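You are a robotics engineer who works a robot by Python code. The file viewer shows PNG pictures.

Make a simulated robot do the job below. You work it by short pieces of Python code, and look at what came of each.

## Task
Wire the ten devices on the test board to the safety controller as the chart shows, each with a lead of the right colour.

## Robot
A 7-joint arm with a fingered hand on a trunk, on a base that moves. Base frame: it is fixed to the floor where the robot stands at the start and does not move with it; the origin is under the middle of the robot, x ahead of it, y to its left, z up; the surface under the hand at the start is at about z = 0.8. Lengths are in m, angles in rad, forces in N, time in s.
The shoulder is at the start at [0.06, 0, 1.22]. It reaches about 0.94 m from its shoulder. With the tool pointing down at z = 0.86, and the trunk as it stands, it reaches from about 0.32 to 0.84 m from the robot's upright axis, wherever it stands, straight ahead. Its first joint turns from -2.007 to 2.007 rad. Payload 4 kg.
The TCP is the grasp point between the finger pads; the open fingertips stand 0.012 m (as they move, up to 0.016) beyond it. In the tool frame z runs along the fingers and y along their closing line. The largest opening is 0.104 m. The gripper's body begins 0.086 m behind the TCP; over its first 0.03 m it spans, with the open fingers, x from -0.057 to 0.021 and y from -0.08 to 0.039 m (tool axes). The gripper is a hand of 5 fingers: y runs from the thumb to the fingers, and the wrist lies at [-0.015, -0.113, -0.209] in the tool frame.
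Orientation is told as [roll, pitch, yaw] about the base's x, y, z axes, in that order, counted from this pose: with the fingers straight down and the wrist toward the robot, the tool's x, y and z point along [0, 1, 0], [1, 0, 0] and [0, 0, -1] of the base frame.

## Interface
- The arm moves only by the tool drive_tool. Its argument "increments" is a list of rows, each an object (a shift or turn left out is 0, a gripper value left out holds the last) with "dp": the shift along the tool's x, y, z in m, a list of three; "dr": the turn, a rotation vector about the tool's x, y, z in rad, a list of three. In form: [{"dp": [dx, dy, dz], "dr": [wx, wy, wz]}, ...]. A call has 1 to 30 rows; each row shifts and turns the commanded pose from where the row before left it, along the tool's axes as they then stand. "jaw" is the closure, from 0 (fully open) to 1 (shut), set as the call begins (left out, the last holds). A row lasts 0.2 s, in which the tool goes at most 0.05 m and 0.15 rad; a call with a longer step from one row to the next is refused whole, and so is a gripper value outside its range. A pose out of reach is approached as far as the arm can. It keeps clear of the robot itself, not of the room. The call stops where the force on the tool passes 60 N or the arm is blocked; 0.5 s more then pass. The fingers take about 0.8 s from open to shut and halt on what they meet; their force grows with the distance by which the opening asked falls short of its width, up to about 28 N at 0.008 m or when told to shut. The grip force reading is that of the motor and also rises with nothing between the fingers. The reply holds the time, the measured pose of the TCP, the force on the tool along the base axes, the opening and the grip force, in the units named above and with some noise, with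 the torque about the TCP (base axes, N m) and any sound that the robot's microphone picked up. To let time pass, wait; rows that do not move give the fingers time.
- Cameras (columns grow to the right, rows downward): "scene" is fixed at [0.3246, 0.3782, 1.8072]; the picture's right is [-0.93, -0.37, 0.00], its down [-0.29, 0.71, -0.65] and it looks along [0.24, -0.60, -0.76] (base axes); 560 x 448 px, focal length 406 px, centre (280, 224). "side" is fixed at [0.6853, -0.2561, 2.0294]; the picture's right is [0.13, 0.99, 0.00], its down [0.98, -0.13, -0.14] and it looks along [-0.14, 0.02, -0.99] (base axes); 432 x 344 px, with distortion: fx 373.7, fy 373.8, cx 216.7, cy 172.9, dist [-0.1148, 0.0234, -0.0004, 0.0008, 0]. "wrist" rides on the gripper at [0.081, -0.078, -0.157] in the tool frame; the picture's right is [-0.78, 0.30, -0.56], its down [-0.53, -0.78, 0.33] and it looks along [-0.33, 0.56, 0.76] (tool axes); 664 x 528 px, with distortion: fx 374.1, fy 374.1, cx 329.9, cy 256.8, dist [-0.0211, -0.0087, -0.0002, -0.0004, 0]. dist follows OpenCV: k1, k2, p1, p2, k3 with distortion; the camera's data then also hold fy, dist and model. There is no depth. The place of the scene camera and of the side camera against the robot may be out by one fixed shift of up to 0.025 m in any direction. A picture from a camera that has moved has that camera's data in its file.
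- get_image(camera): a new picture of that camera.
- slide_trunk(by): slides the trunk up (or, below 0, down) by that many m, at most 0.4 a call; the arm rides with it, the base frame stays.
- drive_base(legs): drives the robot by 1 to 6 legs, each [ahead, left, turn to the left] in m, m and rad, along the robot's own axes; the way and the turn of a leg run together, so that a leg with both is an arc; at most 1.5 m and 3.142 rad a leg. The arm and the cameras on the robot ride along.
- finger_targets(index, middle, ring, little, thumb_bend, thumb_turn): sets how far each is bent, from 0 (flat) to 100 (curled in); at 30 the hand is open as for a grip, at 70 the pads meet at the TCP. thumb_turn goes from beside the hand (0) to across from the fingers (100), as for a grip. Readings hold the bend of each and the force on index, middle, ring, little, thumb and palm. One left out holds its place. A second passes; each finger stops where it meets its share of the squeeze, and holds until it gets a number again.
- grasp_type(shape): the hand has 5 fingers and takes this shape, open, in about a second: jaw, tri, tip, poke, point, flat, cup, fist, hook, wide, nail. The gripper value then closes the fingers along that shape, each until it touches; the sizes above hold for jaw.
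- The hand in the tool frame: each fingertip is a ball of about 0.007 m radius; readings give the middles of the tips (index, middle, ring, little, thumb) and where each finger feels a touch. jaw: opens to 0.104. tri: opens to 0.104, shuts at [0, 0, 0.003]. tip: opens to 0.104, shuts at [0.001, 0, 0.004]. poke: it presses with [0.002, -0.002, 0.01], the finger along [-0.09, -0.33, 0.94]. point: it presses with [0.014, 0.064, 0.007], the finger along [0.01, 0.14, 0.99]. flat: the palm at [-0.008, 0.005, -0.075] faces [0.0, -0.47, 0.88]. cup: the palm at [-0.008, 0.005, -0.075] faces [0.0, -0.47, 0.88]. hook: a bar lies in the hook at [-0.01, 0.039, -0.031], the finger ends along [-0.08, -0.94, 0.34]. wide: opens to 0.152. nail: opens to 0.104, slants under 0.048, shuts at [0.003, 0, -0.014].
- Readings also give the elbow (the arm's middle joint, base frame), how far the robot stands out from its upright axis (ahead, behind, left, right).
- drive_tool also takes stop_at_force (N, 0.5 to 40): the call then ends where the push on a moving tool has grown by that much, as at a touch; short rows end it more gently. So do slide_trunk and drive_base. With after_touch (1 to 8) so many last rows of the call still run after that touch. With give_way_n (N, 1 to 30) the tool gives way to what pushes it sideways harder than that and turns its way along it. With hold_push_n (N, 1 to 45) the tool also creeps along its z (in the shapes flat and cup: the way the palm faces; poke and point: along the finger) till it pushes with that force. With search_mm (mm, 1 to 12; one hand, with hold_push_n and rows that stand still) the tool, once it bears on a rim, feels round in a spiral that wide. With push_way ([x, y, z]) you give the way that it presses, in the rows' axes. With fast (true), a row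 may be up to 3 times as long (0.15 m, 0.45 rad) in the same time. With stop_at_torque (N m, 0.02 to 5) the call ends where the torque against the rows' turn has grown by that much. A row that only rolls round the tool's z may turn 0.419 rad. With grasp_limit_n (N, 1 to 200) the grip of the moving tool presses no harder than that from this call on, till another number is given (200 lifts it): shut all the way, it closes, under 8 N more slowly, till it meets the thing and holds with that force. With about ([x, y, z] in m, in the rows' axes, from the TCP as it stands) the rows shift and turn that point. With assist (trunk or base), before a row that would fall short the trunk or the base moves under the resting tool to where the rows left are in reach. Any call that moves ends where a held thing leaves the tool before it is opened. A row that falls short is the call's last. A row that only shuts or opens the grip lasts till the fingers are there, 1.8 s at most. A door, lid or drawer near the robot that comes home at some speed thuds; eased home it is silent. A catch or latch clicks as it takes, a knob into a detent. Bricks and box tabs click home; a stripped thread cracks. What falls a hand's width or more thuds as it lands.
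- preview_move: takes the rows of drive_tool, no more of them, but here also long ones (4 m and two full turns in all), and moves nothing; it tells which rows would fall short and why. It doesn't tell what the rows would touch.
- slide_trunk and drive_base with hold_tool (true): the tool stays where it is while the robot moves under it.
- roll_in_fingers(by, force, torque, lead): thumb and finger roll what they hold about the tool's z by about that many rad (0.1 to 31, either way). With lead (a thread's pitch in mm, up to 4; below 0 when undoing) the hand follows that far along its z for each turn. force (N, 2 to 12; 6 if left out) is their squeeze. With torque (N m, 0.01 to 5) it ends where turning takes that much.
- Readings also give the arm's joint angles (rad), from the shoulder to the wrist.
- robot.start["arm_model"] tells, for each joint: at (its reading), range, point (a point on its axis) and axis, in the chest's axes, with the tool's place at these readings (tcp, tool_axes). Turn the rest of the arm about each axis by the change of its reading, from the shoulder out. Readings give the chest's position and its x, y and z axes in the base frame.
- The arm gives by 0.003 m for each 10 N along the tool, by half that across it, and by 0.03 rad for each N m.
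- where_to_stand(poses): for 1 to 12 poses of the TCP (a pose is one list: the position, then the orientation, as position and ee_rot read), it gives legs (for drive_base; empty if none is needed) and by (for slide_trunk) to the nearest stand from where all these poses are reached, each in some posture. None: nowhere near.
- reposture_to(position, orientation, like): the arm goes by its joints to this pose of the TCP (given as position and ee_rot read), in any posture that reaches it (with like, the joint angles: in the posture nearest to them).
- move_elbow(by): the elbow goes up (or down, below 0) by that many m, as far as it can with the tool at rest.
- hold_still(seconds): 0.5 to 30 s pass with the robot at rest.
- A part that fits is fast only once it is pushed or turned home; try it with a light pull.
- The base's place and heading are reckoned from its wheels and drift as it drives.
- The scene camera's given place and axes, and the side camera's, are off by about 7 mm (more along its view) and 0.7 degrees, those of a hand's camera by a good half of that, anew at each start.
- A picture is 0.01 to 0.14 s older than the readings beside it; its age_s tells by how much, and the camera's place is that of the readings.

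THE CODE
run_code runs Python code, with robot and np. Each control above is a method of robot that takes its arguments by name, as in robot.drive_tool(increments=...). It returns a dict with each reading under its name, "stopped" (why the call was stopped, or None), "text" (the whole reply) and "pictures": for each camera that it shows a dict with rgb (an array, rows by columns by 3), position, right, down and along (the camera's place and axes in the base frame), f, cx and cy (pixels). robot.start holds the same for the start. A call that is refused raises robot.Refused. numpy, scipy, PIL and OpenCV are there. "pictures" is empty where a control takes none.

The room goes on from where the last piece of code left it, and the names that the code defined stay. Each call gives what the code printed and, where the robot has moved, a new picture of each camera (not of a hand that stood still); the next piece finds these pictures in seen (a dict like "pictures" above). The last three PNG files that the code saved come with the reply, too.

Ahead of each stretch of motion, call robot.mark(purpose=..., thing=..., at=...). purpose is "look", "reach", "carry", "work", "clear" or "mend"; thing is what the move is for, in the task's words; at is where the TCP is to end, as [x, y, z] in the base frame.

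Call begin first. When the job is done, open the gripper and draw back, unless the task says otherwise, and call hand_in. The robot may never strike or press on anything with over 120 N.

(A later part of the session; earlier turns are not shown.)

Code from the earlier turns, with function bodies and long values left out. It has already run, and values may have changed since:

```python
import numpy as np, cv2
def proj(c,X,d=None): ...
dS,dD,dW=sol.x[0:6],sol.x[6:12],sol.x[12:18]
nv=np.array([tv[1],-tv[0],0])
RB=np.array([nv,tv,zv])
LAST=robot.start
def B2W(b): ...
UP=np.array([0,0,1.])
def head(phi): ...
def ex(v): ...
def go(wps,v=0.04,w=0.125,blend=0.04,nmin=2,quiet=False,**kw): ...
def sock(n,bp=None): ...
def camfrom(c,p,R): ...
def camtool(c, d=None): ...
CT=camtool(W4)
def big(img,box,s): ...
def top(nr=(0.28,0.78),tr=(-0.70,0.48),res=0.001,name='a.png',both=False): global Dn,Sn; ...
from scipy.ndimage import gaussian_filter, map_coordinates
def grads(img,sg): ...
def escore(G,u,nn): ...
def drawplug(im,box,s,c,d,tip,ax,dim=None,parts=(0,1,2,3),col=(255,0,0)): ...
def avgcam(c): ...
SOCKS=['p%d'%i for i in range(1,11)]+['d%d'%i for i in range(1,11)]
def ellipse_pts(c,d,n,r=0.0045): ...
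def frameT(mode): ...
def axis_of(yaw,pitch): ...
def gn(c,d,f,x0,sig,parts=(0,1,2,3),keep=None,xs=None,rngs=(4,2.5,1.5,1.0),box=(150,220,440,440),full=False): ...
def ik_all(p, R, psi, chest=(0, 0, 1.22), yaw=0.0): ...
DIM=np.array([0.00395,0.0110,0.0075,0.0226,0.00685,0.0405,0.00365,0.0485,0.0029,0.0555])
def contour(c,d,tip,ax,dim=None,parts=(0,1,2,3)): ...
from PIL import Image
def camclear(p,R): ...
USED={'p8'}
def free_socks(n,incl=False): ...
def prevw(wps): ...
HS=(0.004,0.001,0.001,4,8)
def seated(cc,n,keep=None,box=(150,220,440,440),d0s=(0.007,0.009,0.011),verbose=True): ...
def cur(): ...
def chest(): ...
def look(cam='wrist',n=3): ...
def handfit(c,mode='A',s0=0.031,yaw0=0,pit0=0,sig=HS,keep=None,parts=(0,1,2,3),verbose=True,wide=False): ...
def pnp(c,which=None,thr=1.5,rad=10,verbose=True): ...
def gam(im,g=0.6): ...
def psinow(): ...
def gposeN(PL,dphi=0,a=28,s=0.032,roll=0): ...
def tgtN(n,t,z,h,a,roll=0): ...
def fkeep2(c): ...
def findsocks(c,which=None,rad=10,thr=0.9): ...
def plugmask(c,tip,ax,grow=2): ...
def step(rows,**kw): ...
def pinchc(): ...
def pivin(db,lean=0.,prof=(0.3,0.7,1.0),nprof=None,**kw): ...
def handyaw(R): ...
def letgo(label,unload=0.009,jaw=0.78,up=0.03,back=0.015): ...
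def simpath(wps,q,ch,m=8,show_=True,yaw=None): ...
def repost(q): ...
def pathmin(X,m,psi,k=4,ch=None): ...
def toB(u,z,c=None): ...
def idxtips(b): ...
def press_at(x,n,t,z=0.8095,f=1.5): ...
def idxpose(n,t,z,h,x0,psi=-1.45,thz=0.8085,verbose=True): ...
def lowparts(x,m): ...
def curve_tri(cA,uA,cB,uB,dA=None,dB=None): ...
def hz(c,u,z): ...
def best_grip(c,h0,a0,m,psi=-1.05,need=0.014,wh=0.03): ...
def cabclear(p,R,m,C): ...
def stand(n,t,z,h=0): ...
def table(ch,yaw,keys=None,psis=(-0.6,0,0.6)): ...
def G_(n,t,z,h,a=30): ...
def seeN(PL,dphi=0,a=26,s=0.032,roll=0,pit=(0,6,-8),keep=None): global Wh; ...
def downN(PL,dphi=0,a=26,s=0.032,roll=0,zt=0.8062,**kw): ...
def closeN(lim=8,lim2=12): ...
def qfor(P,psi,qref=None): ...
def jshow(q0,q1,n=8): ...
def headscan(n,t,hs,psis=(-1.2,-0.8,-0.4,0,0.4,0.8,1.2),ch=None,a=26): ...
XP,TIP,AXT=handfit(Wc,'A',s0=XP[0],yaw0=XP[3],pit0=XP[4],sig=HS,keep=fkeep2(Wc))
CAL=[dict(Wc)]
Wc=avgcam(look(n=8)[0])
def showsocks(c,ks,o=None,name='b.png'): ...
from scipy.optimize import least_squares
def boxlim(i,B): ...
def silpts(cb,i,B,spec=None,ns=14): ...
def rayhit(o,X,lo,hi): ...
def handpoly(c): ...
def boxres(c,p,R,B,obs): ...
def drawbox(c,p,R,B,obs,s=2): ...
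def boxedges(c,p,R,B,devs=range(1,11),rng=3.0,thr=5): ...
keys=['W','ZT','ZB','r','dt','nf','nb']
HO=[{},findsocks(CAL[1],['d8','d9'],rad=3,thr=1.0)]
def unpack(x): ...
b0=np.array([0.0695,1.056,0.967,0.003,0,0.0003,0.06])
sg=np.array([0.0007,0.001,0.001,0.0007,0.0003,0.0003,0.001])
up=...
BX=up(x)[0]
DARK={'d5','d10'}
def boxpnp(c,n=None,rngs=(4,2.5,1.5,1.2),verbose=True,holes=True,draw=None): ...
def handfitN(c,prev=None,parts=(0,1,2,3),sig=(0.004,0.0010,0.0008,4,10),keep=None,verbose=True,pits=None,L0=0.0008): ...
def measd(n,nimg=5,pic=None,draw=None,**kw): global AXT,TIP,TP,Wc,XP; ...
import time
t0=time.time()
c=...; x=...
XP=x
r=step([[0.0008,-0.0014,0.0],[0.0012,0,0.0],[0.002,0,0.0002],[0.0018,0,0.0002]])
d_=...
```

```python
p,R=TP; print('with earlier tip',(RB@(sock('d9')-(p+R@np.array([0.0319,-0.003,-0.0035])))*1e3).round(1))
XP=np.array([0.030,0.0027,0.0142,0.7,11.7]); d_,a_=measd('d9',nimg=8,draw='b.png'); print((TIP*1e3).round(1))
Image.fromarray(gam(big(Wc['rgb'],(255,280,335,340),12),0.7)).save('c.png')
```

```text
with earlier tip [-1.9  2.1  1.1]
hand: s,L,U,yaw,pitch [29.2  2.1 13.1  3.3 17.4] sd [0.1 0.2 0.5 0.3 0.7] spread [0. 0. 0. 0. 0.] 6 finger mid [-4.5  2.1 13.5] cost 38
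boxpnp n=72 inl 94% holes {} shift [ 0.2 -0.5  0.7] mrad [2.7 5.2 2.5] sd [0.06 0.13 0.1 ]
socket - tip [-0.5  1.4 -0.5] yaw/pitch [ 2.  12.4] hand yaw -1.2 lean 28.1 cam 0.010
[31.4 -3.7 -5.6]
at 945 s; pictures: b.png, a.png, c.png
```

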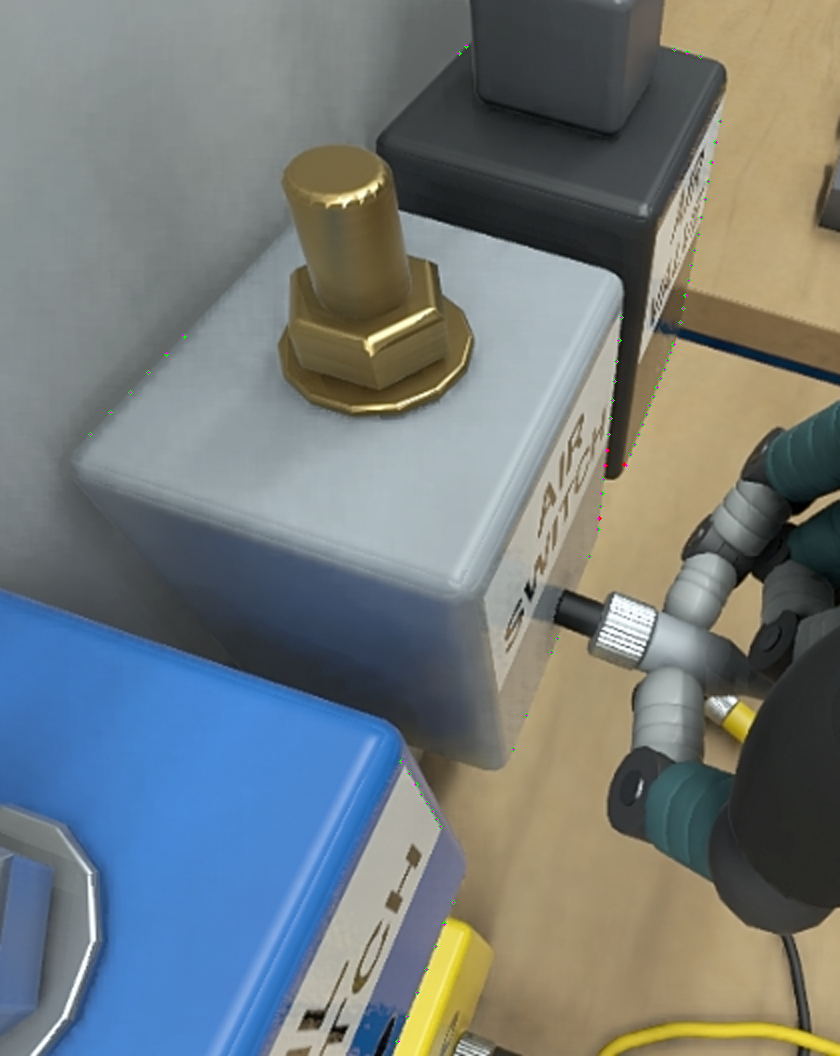

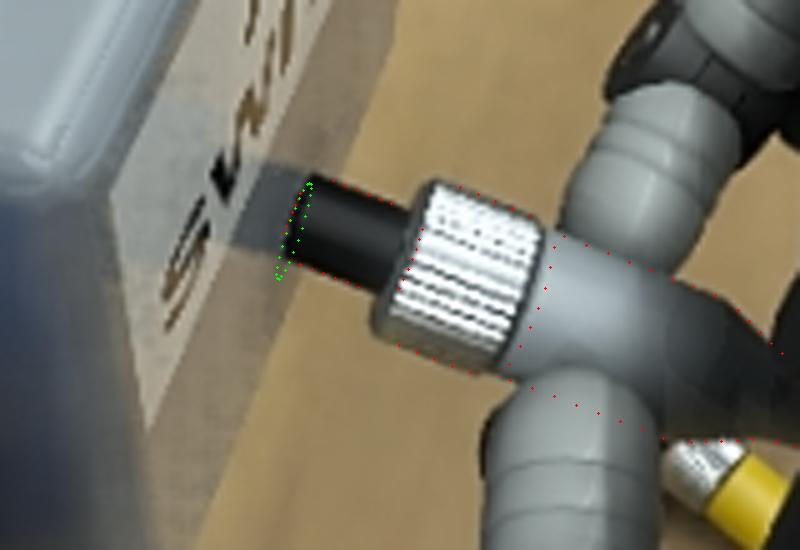

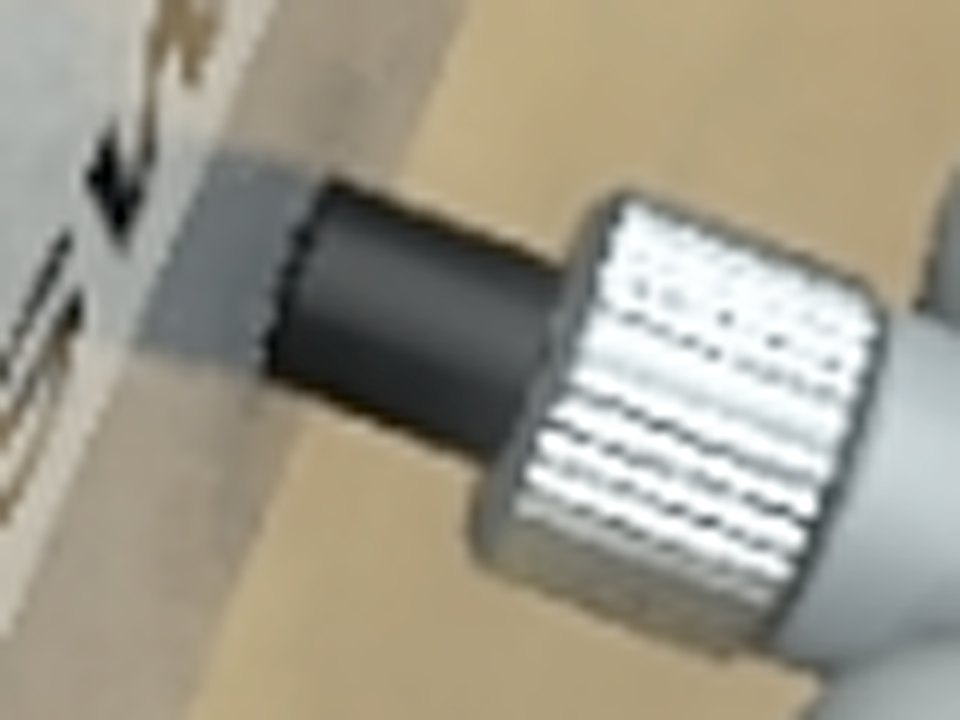

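```python
def boxedges(c,p,R,B,devs=range(1,11),rng=3.0,thr=5,mm=None,only=None):
    cc=camfrom(c,p,R); cb=RB@cc['position']; img=c.get('_img')
    if img is None: img=c['_img']=cv2.GaussianBlur(np.sqrt(c['rgb'].astype(np.float32)+8)*16,(0,0),0.6)
    obs=[]; hp=handpoly(c).astype(np.float32); Y0=[boxlim(j,B) for j in range(1,11)]
    for i in devs:
        if np.linalg.norm(RB@sock('d%d'%i)-cb)>0.36: continue
        for sp,X in silpts(cb,i,B):
            if sp[0]==2 and sp[1]>0: continue
            if only and not only(sp): continue
            Xw=X@RB; ok=((Xw-cc['position'])@cc['along']>0.5*np.linalg.norm(Xw-cc['position'],axis=1))
            for j in range(max(1,i-3),min(10,i+3)+1):
                lo,hi=Y0[j-1]; s=RB@sock('d%d'%j)
                if j!=i: ok&=~rayhit(cb,X,lo-0.001,hi+0.001)
                hw=0.024 if j==2 else 0.015
                ok&=~rayhit(cb,X,np.array([0.72 if j==2 else 0.754,s[1]-hw,B['ZT']+0.002]),np.array([0.786,s[1]+hw,B['ZT']+0.04]))
            if not ok.any(): continue
            e=np.zeros(3); e[sp[0]]=1e-4; u=proj(cc,Xw,dW); t=proj(cc,(X+e)@RB,dW)-u; t/=np.linalg.norm(t,axis=1)[:,None]; nn=np.c_[t[:,1],-t[:,0]]
            for m in np.where(ok)[0]:
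                if not(6<u[m,0]<658 and 6<u[m,1]<522) or cv2.pointPolygonTest(hp,(float(u[m,0]),float(u[m,1])),True)>-3: continue
                rg=rng if mm is None else max(rng,mm*0.374/((Xw[m]-cc['position'])@cc['along'])); ss=np.arange(-rg-1,rg+1.01,0.25)
                P_=u[m]+ss[:,None,None]*nn[m]+np.array([-1.5,0,1.5])[None,:,None]*t[m]-0.5
                v=np.stack([map_coordinates(img[...,ch],[P_[...,1],P_[...,0]],order=1,mode='nearest').mean(1) for ch in range(3)],1)
                g=np.linalg.norm(v[4:]-v[:-4],axis=1)/np.sqrt(3); s2=ss[2:-2]
                pk=[j for j in range(2,len(g)-2) if g[j]>=g[j-1] and g[j]>g[j+1] and g[j]>thr]
                if not pk: continue
                j=max(pk,key=lambda j:np.sqrt(g[j])*np.exp(-0.5*(s2[j]/(0.8*rg))**2))
                den=g[j-1]-2*g[j]+g[j+1]; off=s2[j]+(0.25*0.5*(g[j-1]-g[j+1])/den if den<0 else 0)
                obs.append((i,sp,m,u[m]+off*nn[m],nn[m],g[j]))
    return obs
def boxpnp(c,n=None,verbose=True,holes=True,draw=None,mm=2.5,x0=None,**kw):
    pose=lambda x:(c['ap']+x[:3],ex(x[3:])@c['aR']); rob=lambda r:np.sign(r)*1.5*np.sqrt(np.log1p((r/1.5)**2)); best=None
    def solve(x,ob,ho,sg=0.55):
        def res(x):
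            p,R=pose(x); return np.concatenate([boxres(c,p,R,BX,ob)/sg]+[(proj(camfrom(c,p,R),sock(k),dW)-v[0])/0.25 for k,v in ho.items()])
        return least_squares(lambda x:np.r_[rob(res(x)),x[:3]/0.0015,x[3:]/0.004],x,x_scale=0.001)
    x=np.zeros(6) if x0 is None else x0.copy()
    for m_ in (mm,mm/2):
        ob=boxedges(c,*pose(x),BX,rng=2,mm=m_,only=lambda sp:sp[2]>0 and (sp[0]==0 or (sp[0]==1 and sp[1]>0)))
        if len(ob)>8: x=solve(x,ob,{},1.5).x
    for dn in (0,-0.0012,0.0012):
        y=x.copy(); y[:3]+=dn*nv; ho={}
        for it,rng in enumerate((2.2,1.5,1.2)):
            ob=boxedges(c,*pose(y),BX,rng=rng)
            if holes and it==2:
                ho={k:v for k,v in findsocks(camfrom(c,*pose(y)),[k for k in SOCKS if k not in USED and k not in DARK and k[0]=='d' and (k!=n or c.get('mask') is not None)],rad=1,thr=1.8).items() if np.abs(v[2]).max()<0.9}
            s=solve(y,ob,ho); y=s.x
        e=boxres(c,*pose(y),BX,ob); sc=np.sum(np.exp(-0.5*(e/0.35)**2))-0.5*np.sum((y[3:]/0.004)**2)
        if best is None or sc>best[0]: best=(sc,y,ob,ho,e,s)
        if dn==0 and sc>0.8*len(ob) and len(ob)>90: break
    sc,x,ob,ho,e,s=best; Cv=np.linalg.inv(s.jac.T@s.jac)
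    if verbose: print('boxpnp n=%d score %.0f'%(len(ob),sc),'holes',{k:v[2].tolist() for k,v in ho.items()},'shift',(RB@x[:3]*1e3).round(1),'mrad',(RB@x[3:]*1e3).round(1),'sd',(np.sqrt(np.diag(RB@Cv[:3,:3]@RB.T))*1e3).round(2))
    if draw: Image.fromarray(drawbox(c,*pose(x),BX,ob)).save(draw)
    return pose(x)
t0=time.time(); p,R=TP=boxpnp(Wc,'d9',draw='b.png'); print('with earlier tip',(RB@(sock('d9')-(p+R@np.array([0.0319,-0.003,-0.0035])))*1e3).round(1),time.time()-t0)
boxpnp(CAL[0]); boxpnp(CAL[1])
```

```text
boxpnp n=100 score 90 holes {} shift [0.1 1.2 0.9] mrad [-1.8  0.2  1.7] sd [0.05 0.09 0.09]
with earlier tip [-1.8  0.3  0.8] 0.47891664505004883
boxpnp n=74 score 52 holes {} shift [-0.5  1.  -0.1] mrad [-3.4 -1.8  1.1] sd [0.06 0.2  0.2 ]
boxpnp n=100 score 91 holes {'d8': [-0.4, 0.8], 'd9': [-0.1, -0.0]} shift [ 0.1  0.1 -0.3] mrad [-1.7  1.4  0. ] sd [0.05 0.07 0.08]
at 945 s; pictures: b.png
```

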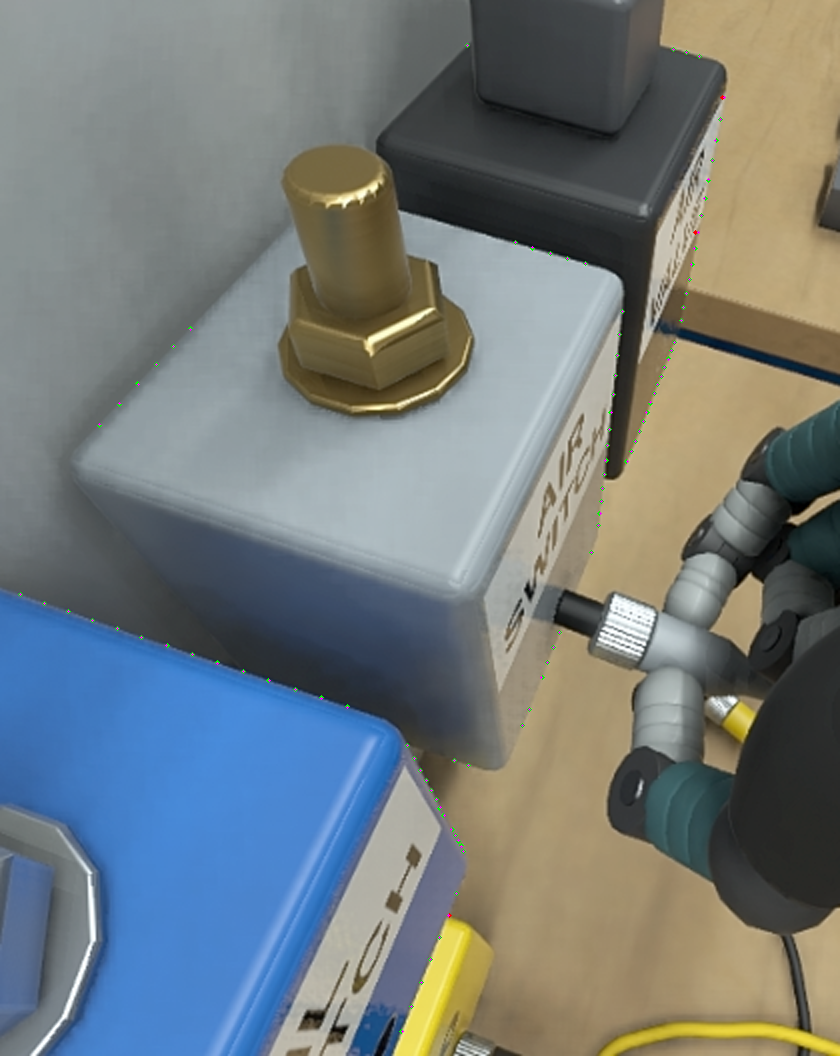

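```python
XP=np.array([0.030,0.0027,0.0142,0.7,12.5])
def depthd(n,pic=None):
    global Wc,TP
    Wc=c=pic or avgcam(look(n=4)[0])
    if n[0]=='d': p,R=boxpnp(c,n,holes=False)
    else: p,R,o=pnp(c,free_socks(n),rad=6,thr=1.0)
    cc=camfrom(c,p,R); TP=(p,R)
    P_=RB@(p+R@pinchc()-sock(n)); yaw0,pit0=np.degrees(P_[1]/P_[0]),np.degrees(P_[2]/P_[0])
    f=lambda x:(sock(n)+B2W([0,x[3],x[4]])+axis_of(x[1],x[2])*x[0],axis_of(x[1],x[2]),DIM)
    u0=proj(cc,sock(n),dW); e=proj(cc,sock(n)-0.01*nv,dW)-u0; e/=np.linalg.norm(e); k0=fkeep2(c); kp=lambda u:((u-u0)@e>3)&k0(u); out=[]
    dd0=XP[0]-np.linalg.norm(P_)
    for dd in dd0+np.array([-0.003,-0.0015,0,0.0015]):
        x,sd,cost,st=gn(cc,dW,f,np.array([dd0,yaw0,pit0,0,0]),[0.004,3,2.5,0.0006,0.0005],keep=kp,xs=[dd,yaw0,pit0,0,0],full=True,rngs=(2.5,1.5,1.0)); out.append((cost+3*(45-sum(v[1] for v in st.values())),x))
    cost,x=min(out,key=lambda o:o[0]); print('   pinch-socket',(P_*1e3).round(1),'| depth,yaw,pitch,t,z',(x*[1e3,1,1,1e3,1e3]).round(1),'cost %.0f'%cost)
    box=(220,260,380,370); im=big(c['rgb'],box,5); drawplug(im,box,5,cc,dW,*f(x)[:2])
    for u in ellipse_pts(cc,dW,n)[1]: cv2.circle(im,(int((u[0]-box[0])*5),int((u[1]-box[1])*5)),1,(0,255,0),-1)
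    Image.fromarray(im).save('a.png'); return x,P_
print((RB@(TP[0]+TP[1]@pinchc()-sock('d9'))*1e3).round(1))
r=pivin([0.0055,0.0,0.0038],lean=-2,prof=(0.3,0.65,0.9,1.0),nprof=(0.15,0.4,0.7,1.0))
if not r['stopped']: xd,P_=depthd('d9')
```

```text
[-28.   -0.6  -5.3]
pinch adv [ 5.1 -1.   4.4] F [-5.  -0.  -0.9] grip 12.4 None HEARD None cam -0.000 (143.6, 'thumbp')
   idx [-4.1 -9.5 13.9] thb [-6.8 13.8 14. ] touch [-5.4 -5.8 13.2] [-6.4  7.2 14.3]
boxpnp n=81 score 69 holes {} shift [-0.8  1.   0.6] mrad [-2.1 -1.   1.4] sd [0.06 0.14 0.15]
   pinch-socket [-25.   -1.2  -0.8] | depth,yaw,pitch,t,z [ 4.   3.5  3.1 -0.2 -0.2] cost 42
at 946 s; pictures: scene, wrist, side, a.png
```

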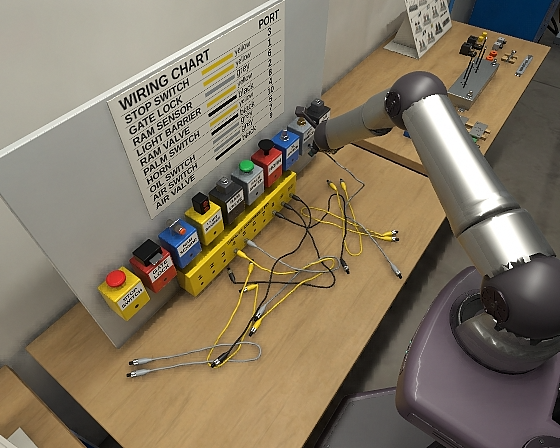

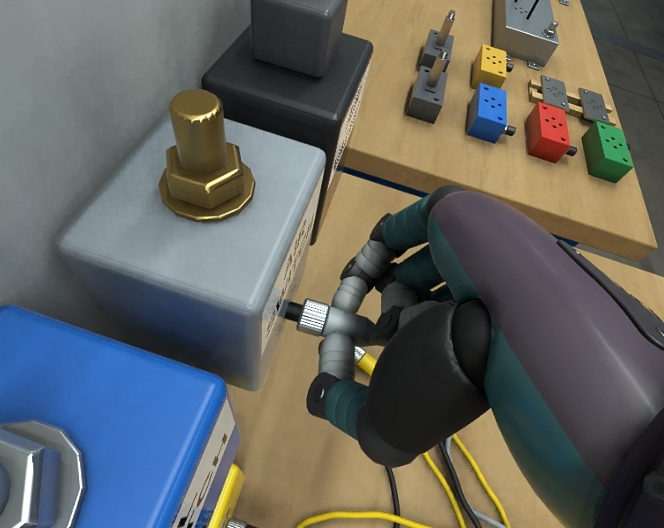

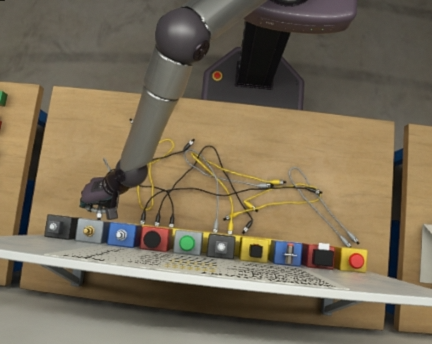

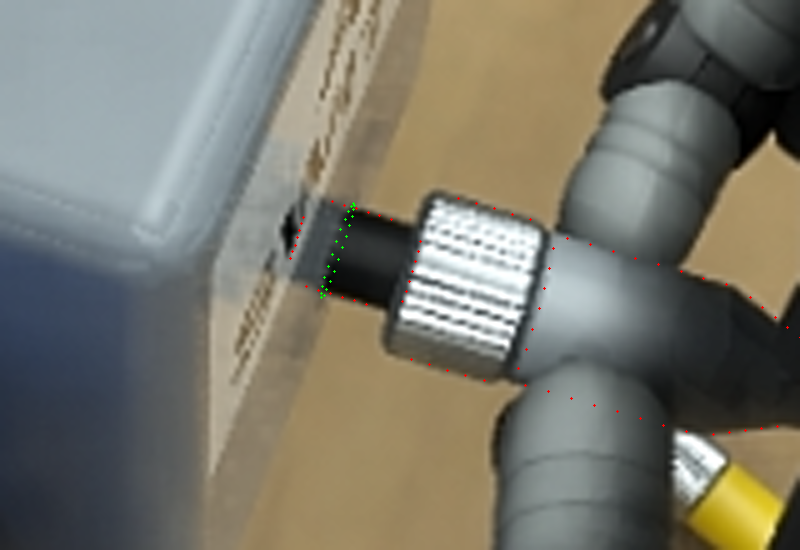

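```python
r=step([[0.002,0.0008,0.0005],[0.003,0.0004,0.0003],[0.003,0,0],[0.002,0,0],[0.0015,0,0]],jaw=1.0,grasp_limit_n=13,stop_at_force=10)
print(r['finger forces']); xd,P_=depthd('d9')
```

```text
adv [3.9 1.8 0.4] F [-6.1 -0.3  0. ] grip 13.3 stopped in row 5: the force on the tool changed by as much as was asked; the commanded pose now lies on the row's line, as far along as the tool got HEARD None
   idx [ -6.  -10.3  13.4] thb [-6.9 13.3 14.1] touch [-5.1 -6.  13.3] [-6.6  8.4 14. ]
[14.7, 0.0, 0.0, 0.0, 14.4, 0.0]
boxpnp n=76 score 61 holes {} shift [-0.3 -0.  -0. ] mrad [-2.5 -0.6  0.8] sd [0.06 0.2  0.19]
   pinch-socket [-22.3  -1.5  -0.8] | depth,yaw,pitch,t,z [ 7.3  2.2 -0.2  0.  -0.1] cost 69
at 948 s; pictures: scene, wrist, side, a.png
```

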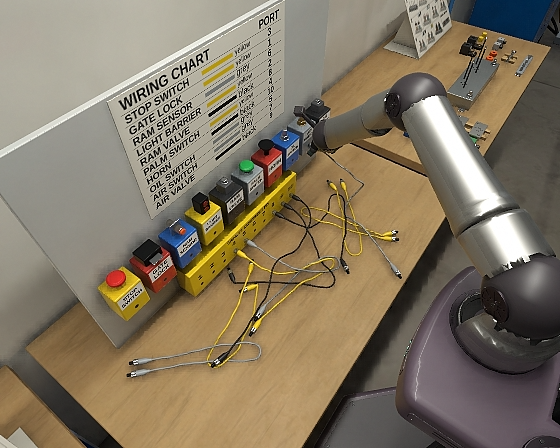

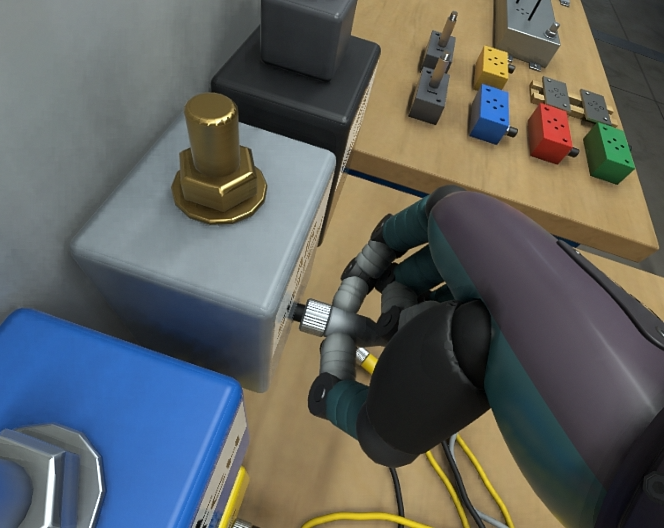

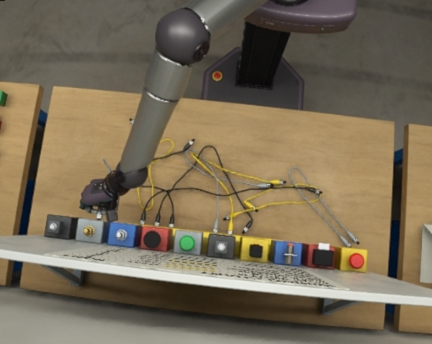

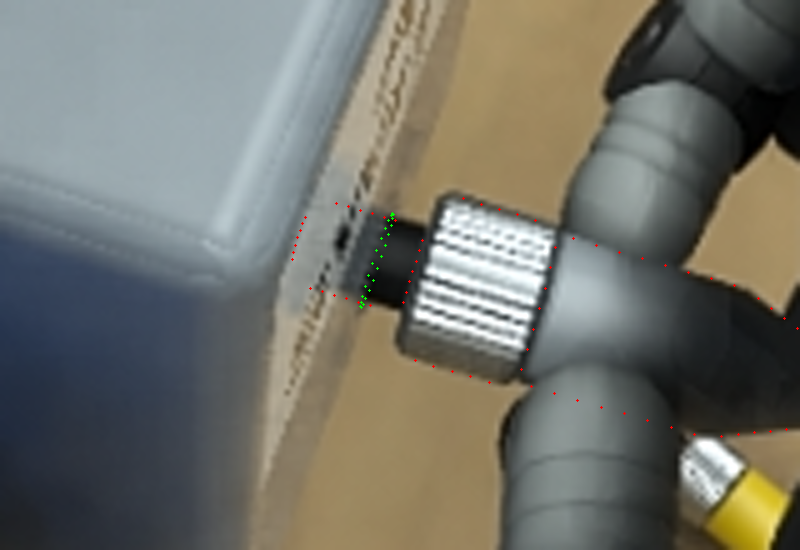

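```python
r=step([[0.003,0.0006,0.0003],[0.003,0.0003,0.0002],[0.0025,0,0],[0.002,0,0]],jaw=1.0,grasp_limit_n=13,stop_at_force=16)
print(r['finger forces'],r['text'][:300]); xd,P_=depthd('d9')
```

```text
adv [ 5.3 -0.4  1.3] F [-13.9  -0.8  -0.3] grip 12.4 None HEARD snap
   idx [ -6.  -10.3  13.4] thb [-6.9 13.3 14.1] touch [-5.3 -6.1 13.1] [-7.5  8.9 13.4]
[14.3, 0.0, 0.0, 0.0, 14.3, 0.0] t: 948.7
position: [0.6017, -0.5887, 0.9741]
ee_rot: [0.459, -0.008, -1.846]
ft_force: [-13.7, 2.6, -0.3]
moment: [-0.02, -0.17, 0.02]
finger_gap: 0.0082
grip_force: 12.4
shape: nail
bend: [75.0, 100.0, 100.0, 100.0, 50.0, 100.0]
finger forces: [14.3, 0.0, 0.0, 0.0, 14.3, 0.0]
fingertips: [[0.0023, 
boxpnp n=72 score 42 holes {} shift [-0.8  1.7  1. ] mrad [ 6.8  2.6 -1.2] sd [0.06 0.13 0.12]
   pinch-socket [-17.4   0.6   1.4] | depth,yaw,pitch,t,z [10.2  0.  -4.   0.7 -0.6] cost 76
at 949 s; pictures: scene, wrist, side, a.png
```

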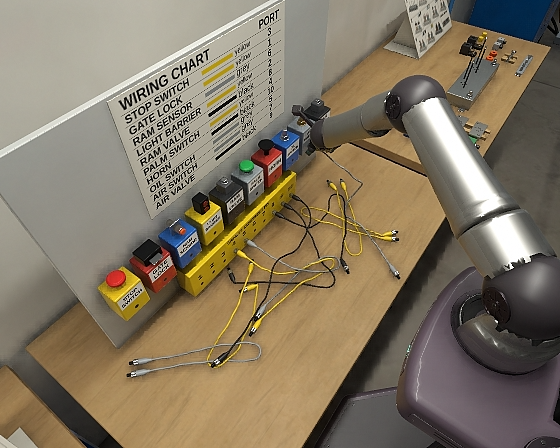

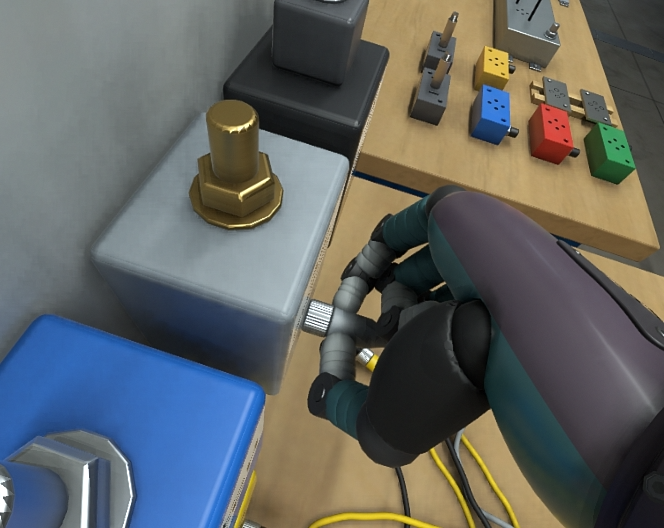

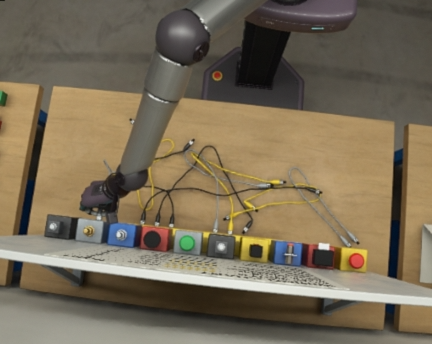

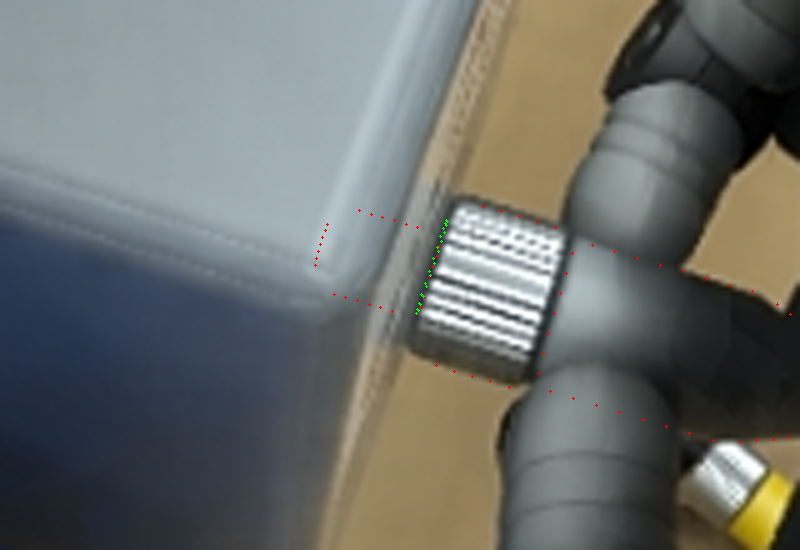

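```python
USED.add('d9')
r=letgo('grey lead in the AIR SWITCH',unload=0.010); print(r['finger forces'],r['ft_force']); p,R=cur()
r=go([(p+UP*0.028-nv*0.010,R),(p+UP*0.06-nv*0.07,R)],v=0.025,blend=0.015)
def seatchk(ks,c=None):
    c=c or avgcam(look(n=4)[0])
    if ks[0][0]=='d': p_,R_=boxpnp(c)
    else: p_,R_,o=pnp(c,free_socks(ks[0]))
    cc=camfrom(c,p_,R_); ims=[]
    for k in ks:
        u=proj(cc,sock(k),dW)
        if 10<u[1]<505 and 10<u[0]<640:
            box=(int(max(0,u[0]-40)),int(max(0,min(u[1]-50,418))),int(max(0,u[0]-40))+160,int(max(0,min(u[1]-50,418)))+110); x,f=seated(cc,k,box=box); im=big(gam(c['rgb'],0.8),box,3); drawplug(im,box,3,cc,dW,*f(x)[:2]); ims.append(im)
    if ims: Image.fromarray(np.hstack(ims)).save('b.png')
seatchk(['d9']); top()
```

```text
[0.0, 0.1, 0.0, 0.1, 0.0, 0.0] [-0.4, -0.2, 0.0]
rows 6 err mm [-1.8 -1.7 -0.2] deg 0.0
TCP(board) [ 0.6537 -0.4207  1.0345] {'t': 953.1, 'stopped': None, 'ft_force': [-0.2, 0.0, -0.1], 'finger_gap': 0.0241, 'grip_force': 0.1, 'joint angles': [0.682, 1.089, 0.058, 1.36, 1.407, -0.328, -0.447]}
boxpnp n=120 score 105 holes {'d8': [-0.6, 0.2]} shift [-0.3  1.7 -0.5] mrad [-3.4 -1.9 -3. ] sd [0.1  0.08 0.21]
d9 depth,yaw,pitch,t,z [ 9.5 -3.9 -5.7  0.4 -0. ] cost 0
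at 953 s; pictures: scene, wrist, side, b.png, a.png
```

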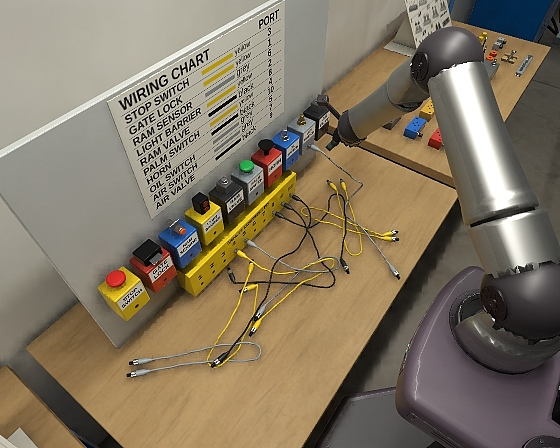

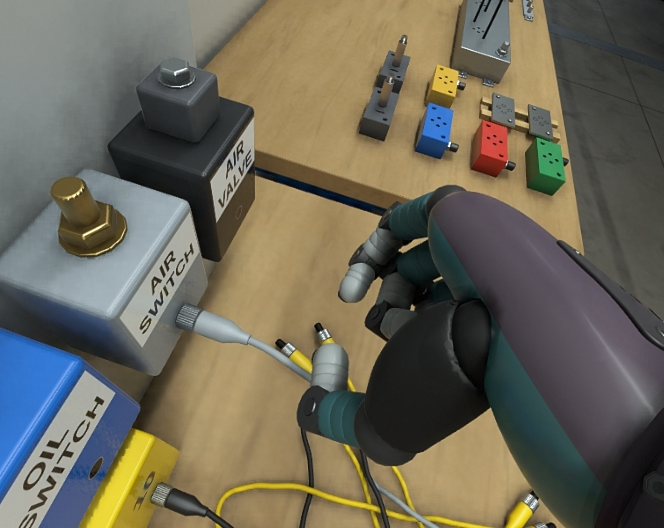

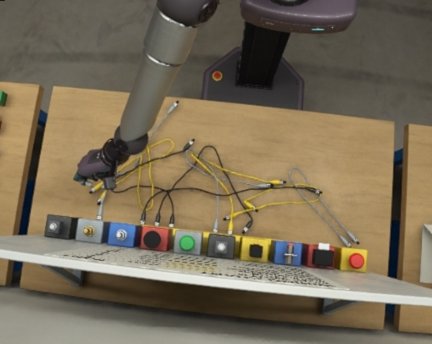

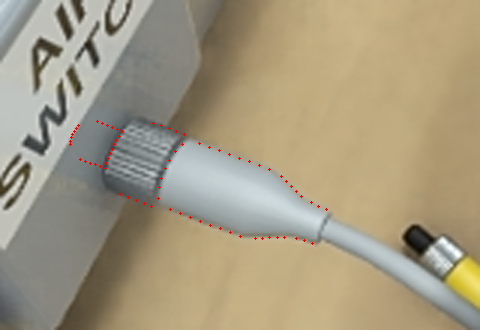

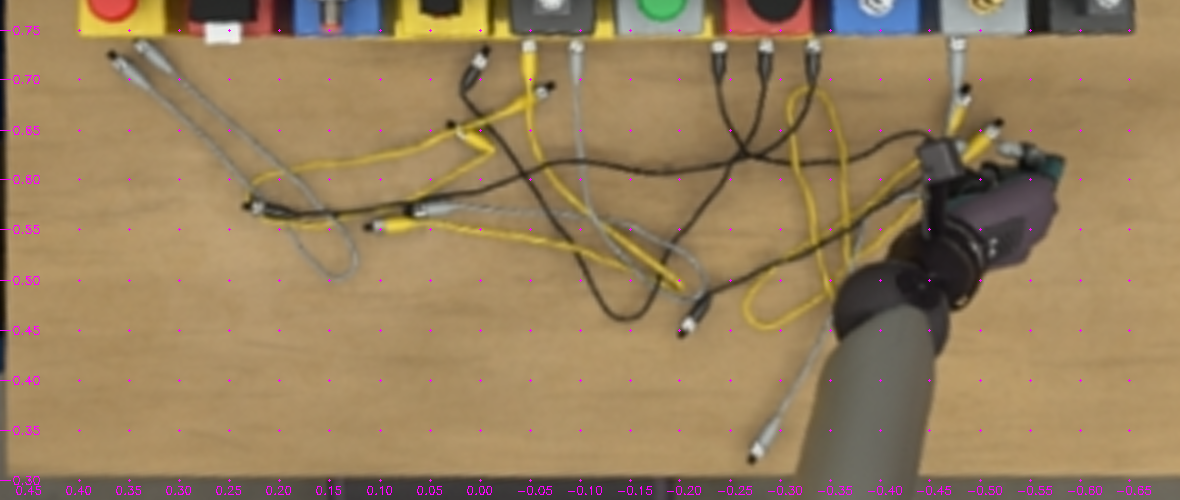

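```python
CHW,YW=chest(); q=np.array(LAST['joint angles']); print(psinow())
PL=np.array([0.32,-0.27,150.]); g,R=gposeN(PL,0,26)
wps=[tgtN(0.55,-0.37,1.04,40,26),tgtN(0.43,-0.31,0.96,105,26),(g+UP*0.034-head(150)*0.004,R),(g,R)]
simpath(wps,q,CHW); prevw(wps)
qh=qfor(wps[2],-0.4); print(qh.round(2)); jshow(q,qh)
```

```text
0.06000000000000005
0 [ 0.554 -0.368  1.026] [ 1.41  1.13  0.66  1.65  0.12 -0.09 -0.34] margin 0.55 step 0.27 E [ 0.17 -0.3   1.47] W [ 0.4  -0.35  1.21] arm/board 0.199 hand 0.101 chest 0.207
1 [ 0.43  -0.305  0.946] [ 1.67  1.53  0.9   1.37 -0.37  0.87 -1.14] margin 0.27 step 0.13 E [ 0.09 -0.33  1.34] W [ 0.35 -0.44  1.13] arm/board 0.325 hand 0.163 chest 0.205
2 [ 0.348 -0.285  0.828] [ 1.48  1.77  0.8   1.04 -0.62  1.29 -1.72] margin 0.30 step 0.07 E [ 0.15 -0.32  1.25] W [ 0.38 -0.44  1.01] arm/board 0.313 hand 0.045 chest 0.201
3 [ 0.344 -0.283  0.794] [ 1.45  1.85  0.79  0.94 -0.63  1.29 -1.76] margin 0.48 step 0.01 E [ 0.16 -0.32  1.22] W [ 0.38 -0.43  0.98] arm/board 0.313 hand 0.011 chest 0.196
every row is in reach

[ 0.86  1.62 -0.34  1.04 -2.37 -1.34  0.77]
   [ 0.649 -0.418  1.049] yaw -1 lean 27 roll 0 clear 0.014 0.242
   [ 0.632 -0.474  1.049] yaw 9 lean 17 roll 17 clear 0.033 0.237
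   [ 0.637 -0.507  1.055] yaw 26 lean 6 roll 31 clear 0.028 0.232
   [ 0.655 -0.507  1.052] yaw 50 lean -5 roll 39 clear 0.008 0.229
   [ 0.667 -0.472  1.025] yaw 77 lean -13 roll 38 clear -0.007 0.226
   [ 0.651 -0.414  0.975] yaw 100 lean -16 roll 30 clear 0.008 0.225
   [ 0.591 -0.351  0.913] yaw 118 lean -10 roll 20 clear 0.046 0.223
   [ 0.485 -0.304  0.862] yaw 134 lean 5 roll 9 clear -0.007 0.221
   [ 0.351 -0.288  0.842] yaw 150 lean 26 roll -0 clear -0.026 0.218
at 953 s; pictures: scene, wrist, side
```

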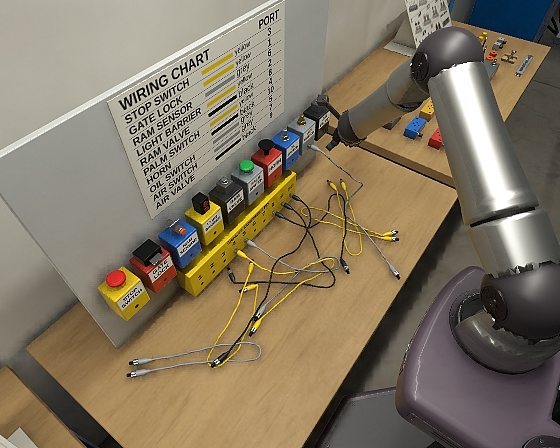

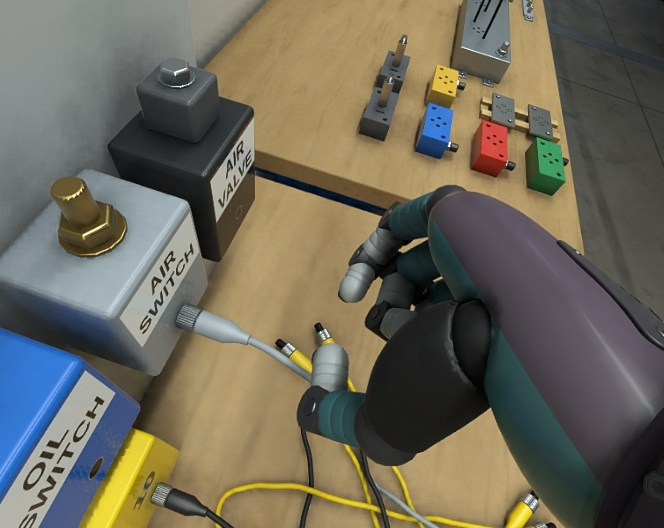

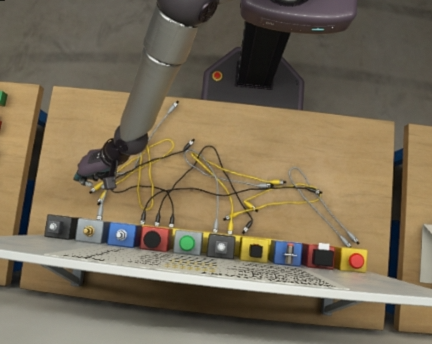

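```python
for wps in ([tgtN(0.57,-0.33,1.03,20,10),tgtN(0.47,-0.25,0.95,80,8),tgtN(0.39,-0.27,0.89,130,18),(g+UP*0.034-head(150)*0.004,R),(g,R)],
            [tgtN(0.56,-0.30,1.02,5,15),tgtN(0.48,-0.20,0.93,60,15),tgtN(0.39,-0.24,0.88,125,20),(g+UP*0.034-head(150)*0.004,R),(g,R)]):
    simpath(wps,q,CHW); print()
```

```text
0 [ 0.571 -0.331  1.015] [ 0.67  0.94  0.05  1.72  1.05 -0.3  -0.48] margin 0.93 step 0.05 E [ 0.34 -0.16  1.53] W [ 0.48 -0.24  1.22] arm/board 0.188 hand 0.099 chest 0.223
1 [ 0.471 -0.25   0.935] [ 1.45  1.25  0.62  1.88 -0.38 -0.13 -0.69] margin 0.50 step 0.30 E [ 0.16 -0.31  1.43] W [ 0.35 -0.27  1.14] arm/board 0.256 hand 0.158 chest 0.150
2 [ 0.389 -0.267  0.876] [ 1.67  1.66  0.9   1.38 -0.64  0.94 -1.42] margin 0.25 step 0.15 E [ 0.09 -0.33  1.29] W [ 0.35 -0.4   1.07] arm/board 0.342 hand 0.102 chest 0.139
3 [ 0.348 -0.285  0.828] [ 1.5   1.8   0.85  1.04 -0.68  1.31 -1.69] margin 0.30 step 0.05 E [ 0.15 -0.32  1.24] W [ 0.38 -0.44  1.01] arm/board 0.313 hand 0.045 chest 0.189
4 [ 0.344 -0.283  0.794] [ 1.47  1.87  0.84  0.94 -0.69  1.31 -1.74] margin 0.46 step 0.01 E [ 0.15 -0.32  1.22] W [ 0.38 -0.43  0.98] arm/board 0.313 hand 0.011 chest 0.194

0 [ 0.562 -0.301  1.005] [ 0.6   0.95  0.09  1.8   1.14 -0.48 -0.22] margin 0.85 step 0.06 E [ 0.36 -0.14  1.53] W [ 0.48 -0.19  1.2 ] arm/board 0.187 hand 0.102 chest 0.214
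1 [ 0.482 -0.199  0.915] [ 1.12  1.21  0.35  2.   -0.36 -0.55 -0.11] margin 0.65 step 0.27 E [ 0.26 -0.28  1.44] W [ 0.35 -0.2   1.11] arm/board 0.250 hand 0.144 chest 0.121
2 [ 0.389 -0.237  0.866] [ 1.81  1.86  1.09  1.46 -1.    1.   -1.14] margin 0.10 step 0.32 E [ 0.04 -0.31  1.22] W [ 0.35 -0.37  1.06] arm/board 0.350 hand 0.090 chest 0.127
3 [ 0.348 -0.285  0.828] [ 1.59  1.92  1.1   1.04 -0.97  1.43 -1.59] margin 0.17 step 0.06 E [ 0.12 -0.31  1.2 ] W [ 0.38 -0.44  1.01] arm/board 0.313 hand 0.045 chest 0.168
4 [ 0.344 -0.283  0.794] [ 1.56  1.99  1.08  0.94 -0.99  1.41 -1.64] margin 0.37 step 0.01 E [ 0.13 -0.3   1.18] W [ 0.38 -0.43  0.98] arm/board 0.313 hand 0.011 chest 0.185
at 953 s; pictures: none, as the robot has not moved
```

```python
def qsel(P,psi,sign=-1):
    s=[q for q,E in ik_all(*P,psi,*chest()) if np.sign(q[5])==sign]; return s[0]
HV=(g+UP*0.05-head(150)*0.006,R)
qh=qsel(HV,0.1,1); print(qh.round(2),qsel((g,R),0.1,1).round(2)); jshow(q,qh)
P7=tgtN(0.60,-0.19,0.92,0,33); q7=qsel(P7,0.4); print(q7.round(2)); jshow(qh,q7)
```

```text
[ 1.1   1.55  0.09  1.07  0.27  1.23 -2.14] [ 1.1   1.69  0.08  0.94  0.27  1.22 -2.16]
   [ 0.649 -0.418  1.049] yaw -1 lean 27 roll 0 clear 0.014 0.242
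   [ 0.647 -0.406  1.014] yaw 18 lean 20 roll -0 clear 0.019 0.236
   [ 0.632 -0.389  0.978] yaw 37 lean 14 roll -3 clear 0.027 0.232
   [ 0.604 -0.371  0.946] yaw 57 lean 11 roll -7 clear 0.042 0.228
   [ 0.567 -0.352  0.916] yaw 76 lean 11 roll -10 clear 0.047 0.225
   [ 0.52  -0.333  0.892] yaw 96 lean 13 roll -13 clear 0.023 0.223
   [ 0.468 -0.317  0.874] yaw 115 lean 17 roll -12 clear 0.005 0.222
   [ 0.411 -0.302  0.863] yaw 134 lean 22 roll -8 clear -0.006 0.222
   [ 0.353 -0.289  0.858] yaw 150 lean 26 roll -0 clear -0.010 0.221
[ 0.58  1.33  0.34  1.76  0.7  -0.96  0.43]
   [ 0.353 -0.289  0.858] yaw 150 lean 26 roll -0 clear -0.010 0.221
   [ 0.4   -0.272  0.84 ] yaw 134 lean 25 roll -12 clear -0.028 0.213
   [ 0.446 -0.254  0.828] yaw 114 lean 21 roll -20 clear -0.040 0.206
   [ 0.488 -0.237  0.822] yaw 93 lean 15 roll -23 clear -0.046 0.200
   [ 0.526 -0.222  0.823] yaw 71 lean 11 roll -22 clear -0.045 0.195
   [ 0.558 -0.211  0.833] yaw 50 lean 10 roll -17 clear -0.036 0.191
   [ 0.582 -0.203  0.852] yaw 32 lean 13 roll -10 clear -0.018 0.188
   [ 0.596 -0.196  0.881] yaw 15 lean 21 roll -4 clear 0.012 0.187
   [ 0.6  -0.19  0.92] yaw 0 lean 33 roll -0 clear 0.053 0.186
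at 953 s; pictures: none, as the robot has not moved
```

```python
Pm=tgtN(0.40,-0.29,0.985,135,24); qm=qsel(Pm,0.0,1); print(qm.round(2)); jshow(q,qm,6)
HV=(g+UP*0.034-head(150)*0.004,R); simpath([HV,(g,R)],qm,CHW)
robot.mark(purpose='reach',thing='grey lead to port 7',at=[float(x) for x in g])
r=repost(qm)
if not r['stopped']:
    r=go([HV],v=0.03,jaw=0.78,grasp_limit_n=8)
    PL=seeN(PL)
```

```text
[ 1.04  1.21  0.    1.33  0.56  1.23 -2.05]
   [ 0.649 -0.418  1.049] yaw -1 lean 27 roll 0 clear 0.014 0.242
   [ 0.642 -0.4    1.025] yaw 22 lean 19 roll -1 clear 0.024 0.236
   [ 0.617 -0.377  1.003] yaw 45 lean 14 roll -4 clear 0.037 0.231
   [ 0.577 -0.353  0.986] yaw 69 lean 13 roll -8 clear 0.065 0.227
   [ 0.525 -0.329  0.976] yaw 92 lean 15 roll -10 clear 0.107 0.223
   [ 0.465 -0.308  0.976] yaw 115 lean 20 roll -7 clear 0.107 0.221
   [ 0.4   -0.29   0.985] yaw 135 lean 24 roll -0 clear 0.117 0.219
0 [ 0.348 -0.285  0.828] [ 1.03  1.59 -0.04  1.04  0.42  1.25 -2.22] margin 0.76 step 0.05 E [ 0.3  -0.28  1.31] W [ 0.38 -0.44  1.01] arm/board 0.310 hand 0.045 chest 0.203
1 [ 0.344 -0.283  0.794] [ 1.04  1.69 -0.04  0.94  0.42  1.24 -2.22] margin 0.76 step 0.01 E [ 0.3  -0.28  1.28] W [ 0.38 -0.43  0.98] arm/board 0.313 hand 0.011 chest 0.200
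TCP(board) [ 0.3988 -0.2855  0.971 ] {'t': 955.8, 'stopped': None, 'ft_force': [0.1, -0.3, -0.9], 'finger_gap': 0.0241, 'grip_force': 0.2, 'joint angles': [1.063, 1.208, 0.03, 1.333, 0.534, 1.213, -2.037]}
rows 7 err mm [-1.2 -1.7 -0.1] deg 0.27
TCP(board) [ 0.3466 -0.2865  0.828 ] {'t': 957.7, 'stopped': None, 'ft_force': [-0.1, -0.5, -0.2], 'finger_gap': 0.0241, 'grip_force': 0.0, 'joint angles': [1.056, 1.593, 0.003, 1.031, 0.367, 1.239, -2.192]}
lying [ 3.1720e-01 -2.6950e-01  1.5046e+02  4.2959e+00  2.5000e-03] cost 16
shift [-2.8  0.5  0.5]
at 958 s; pictures: scene, wrist, side, a.png
```

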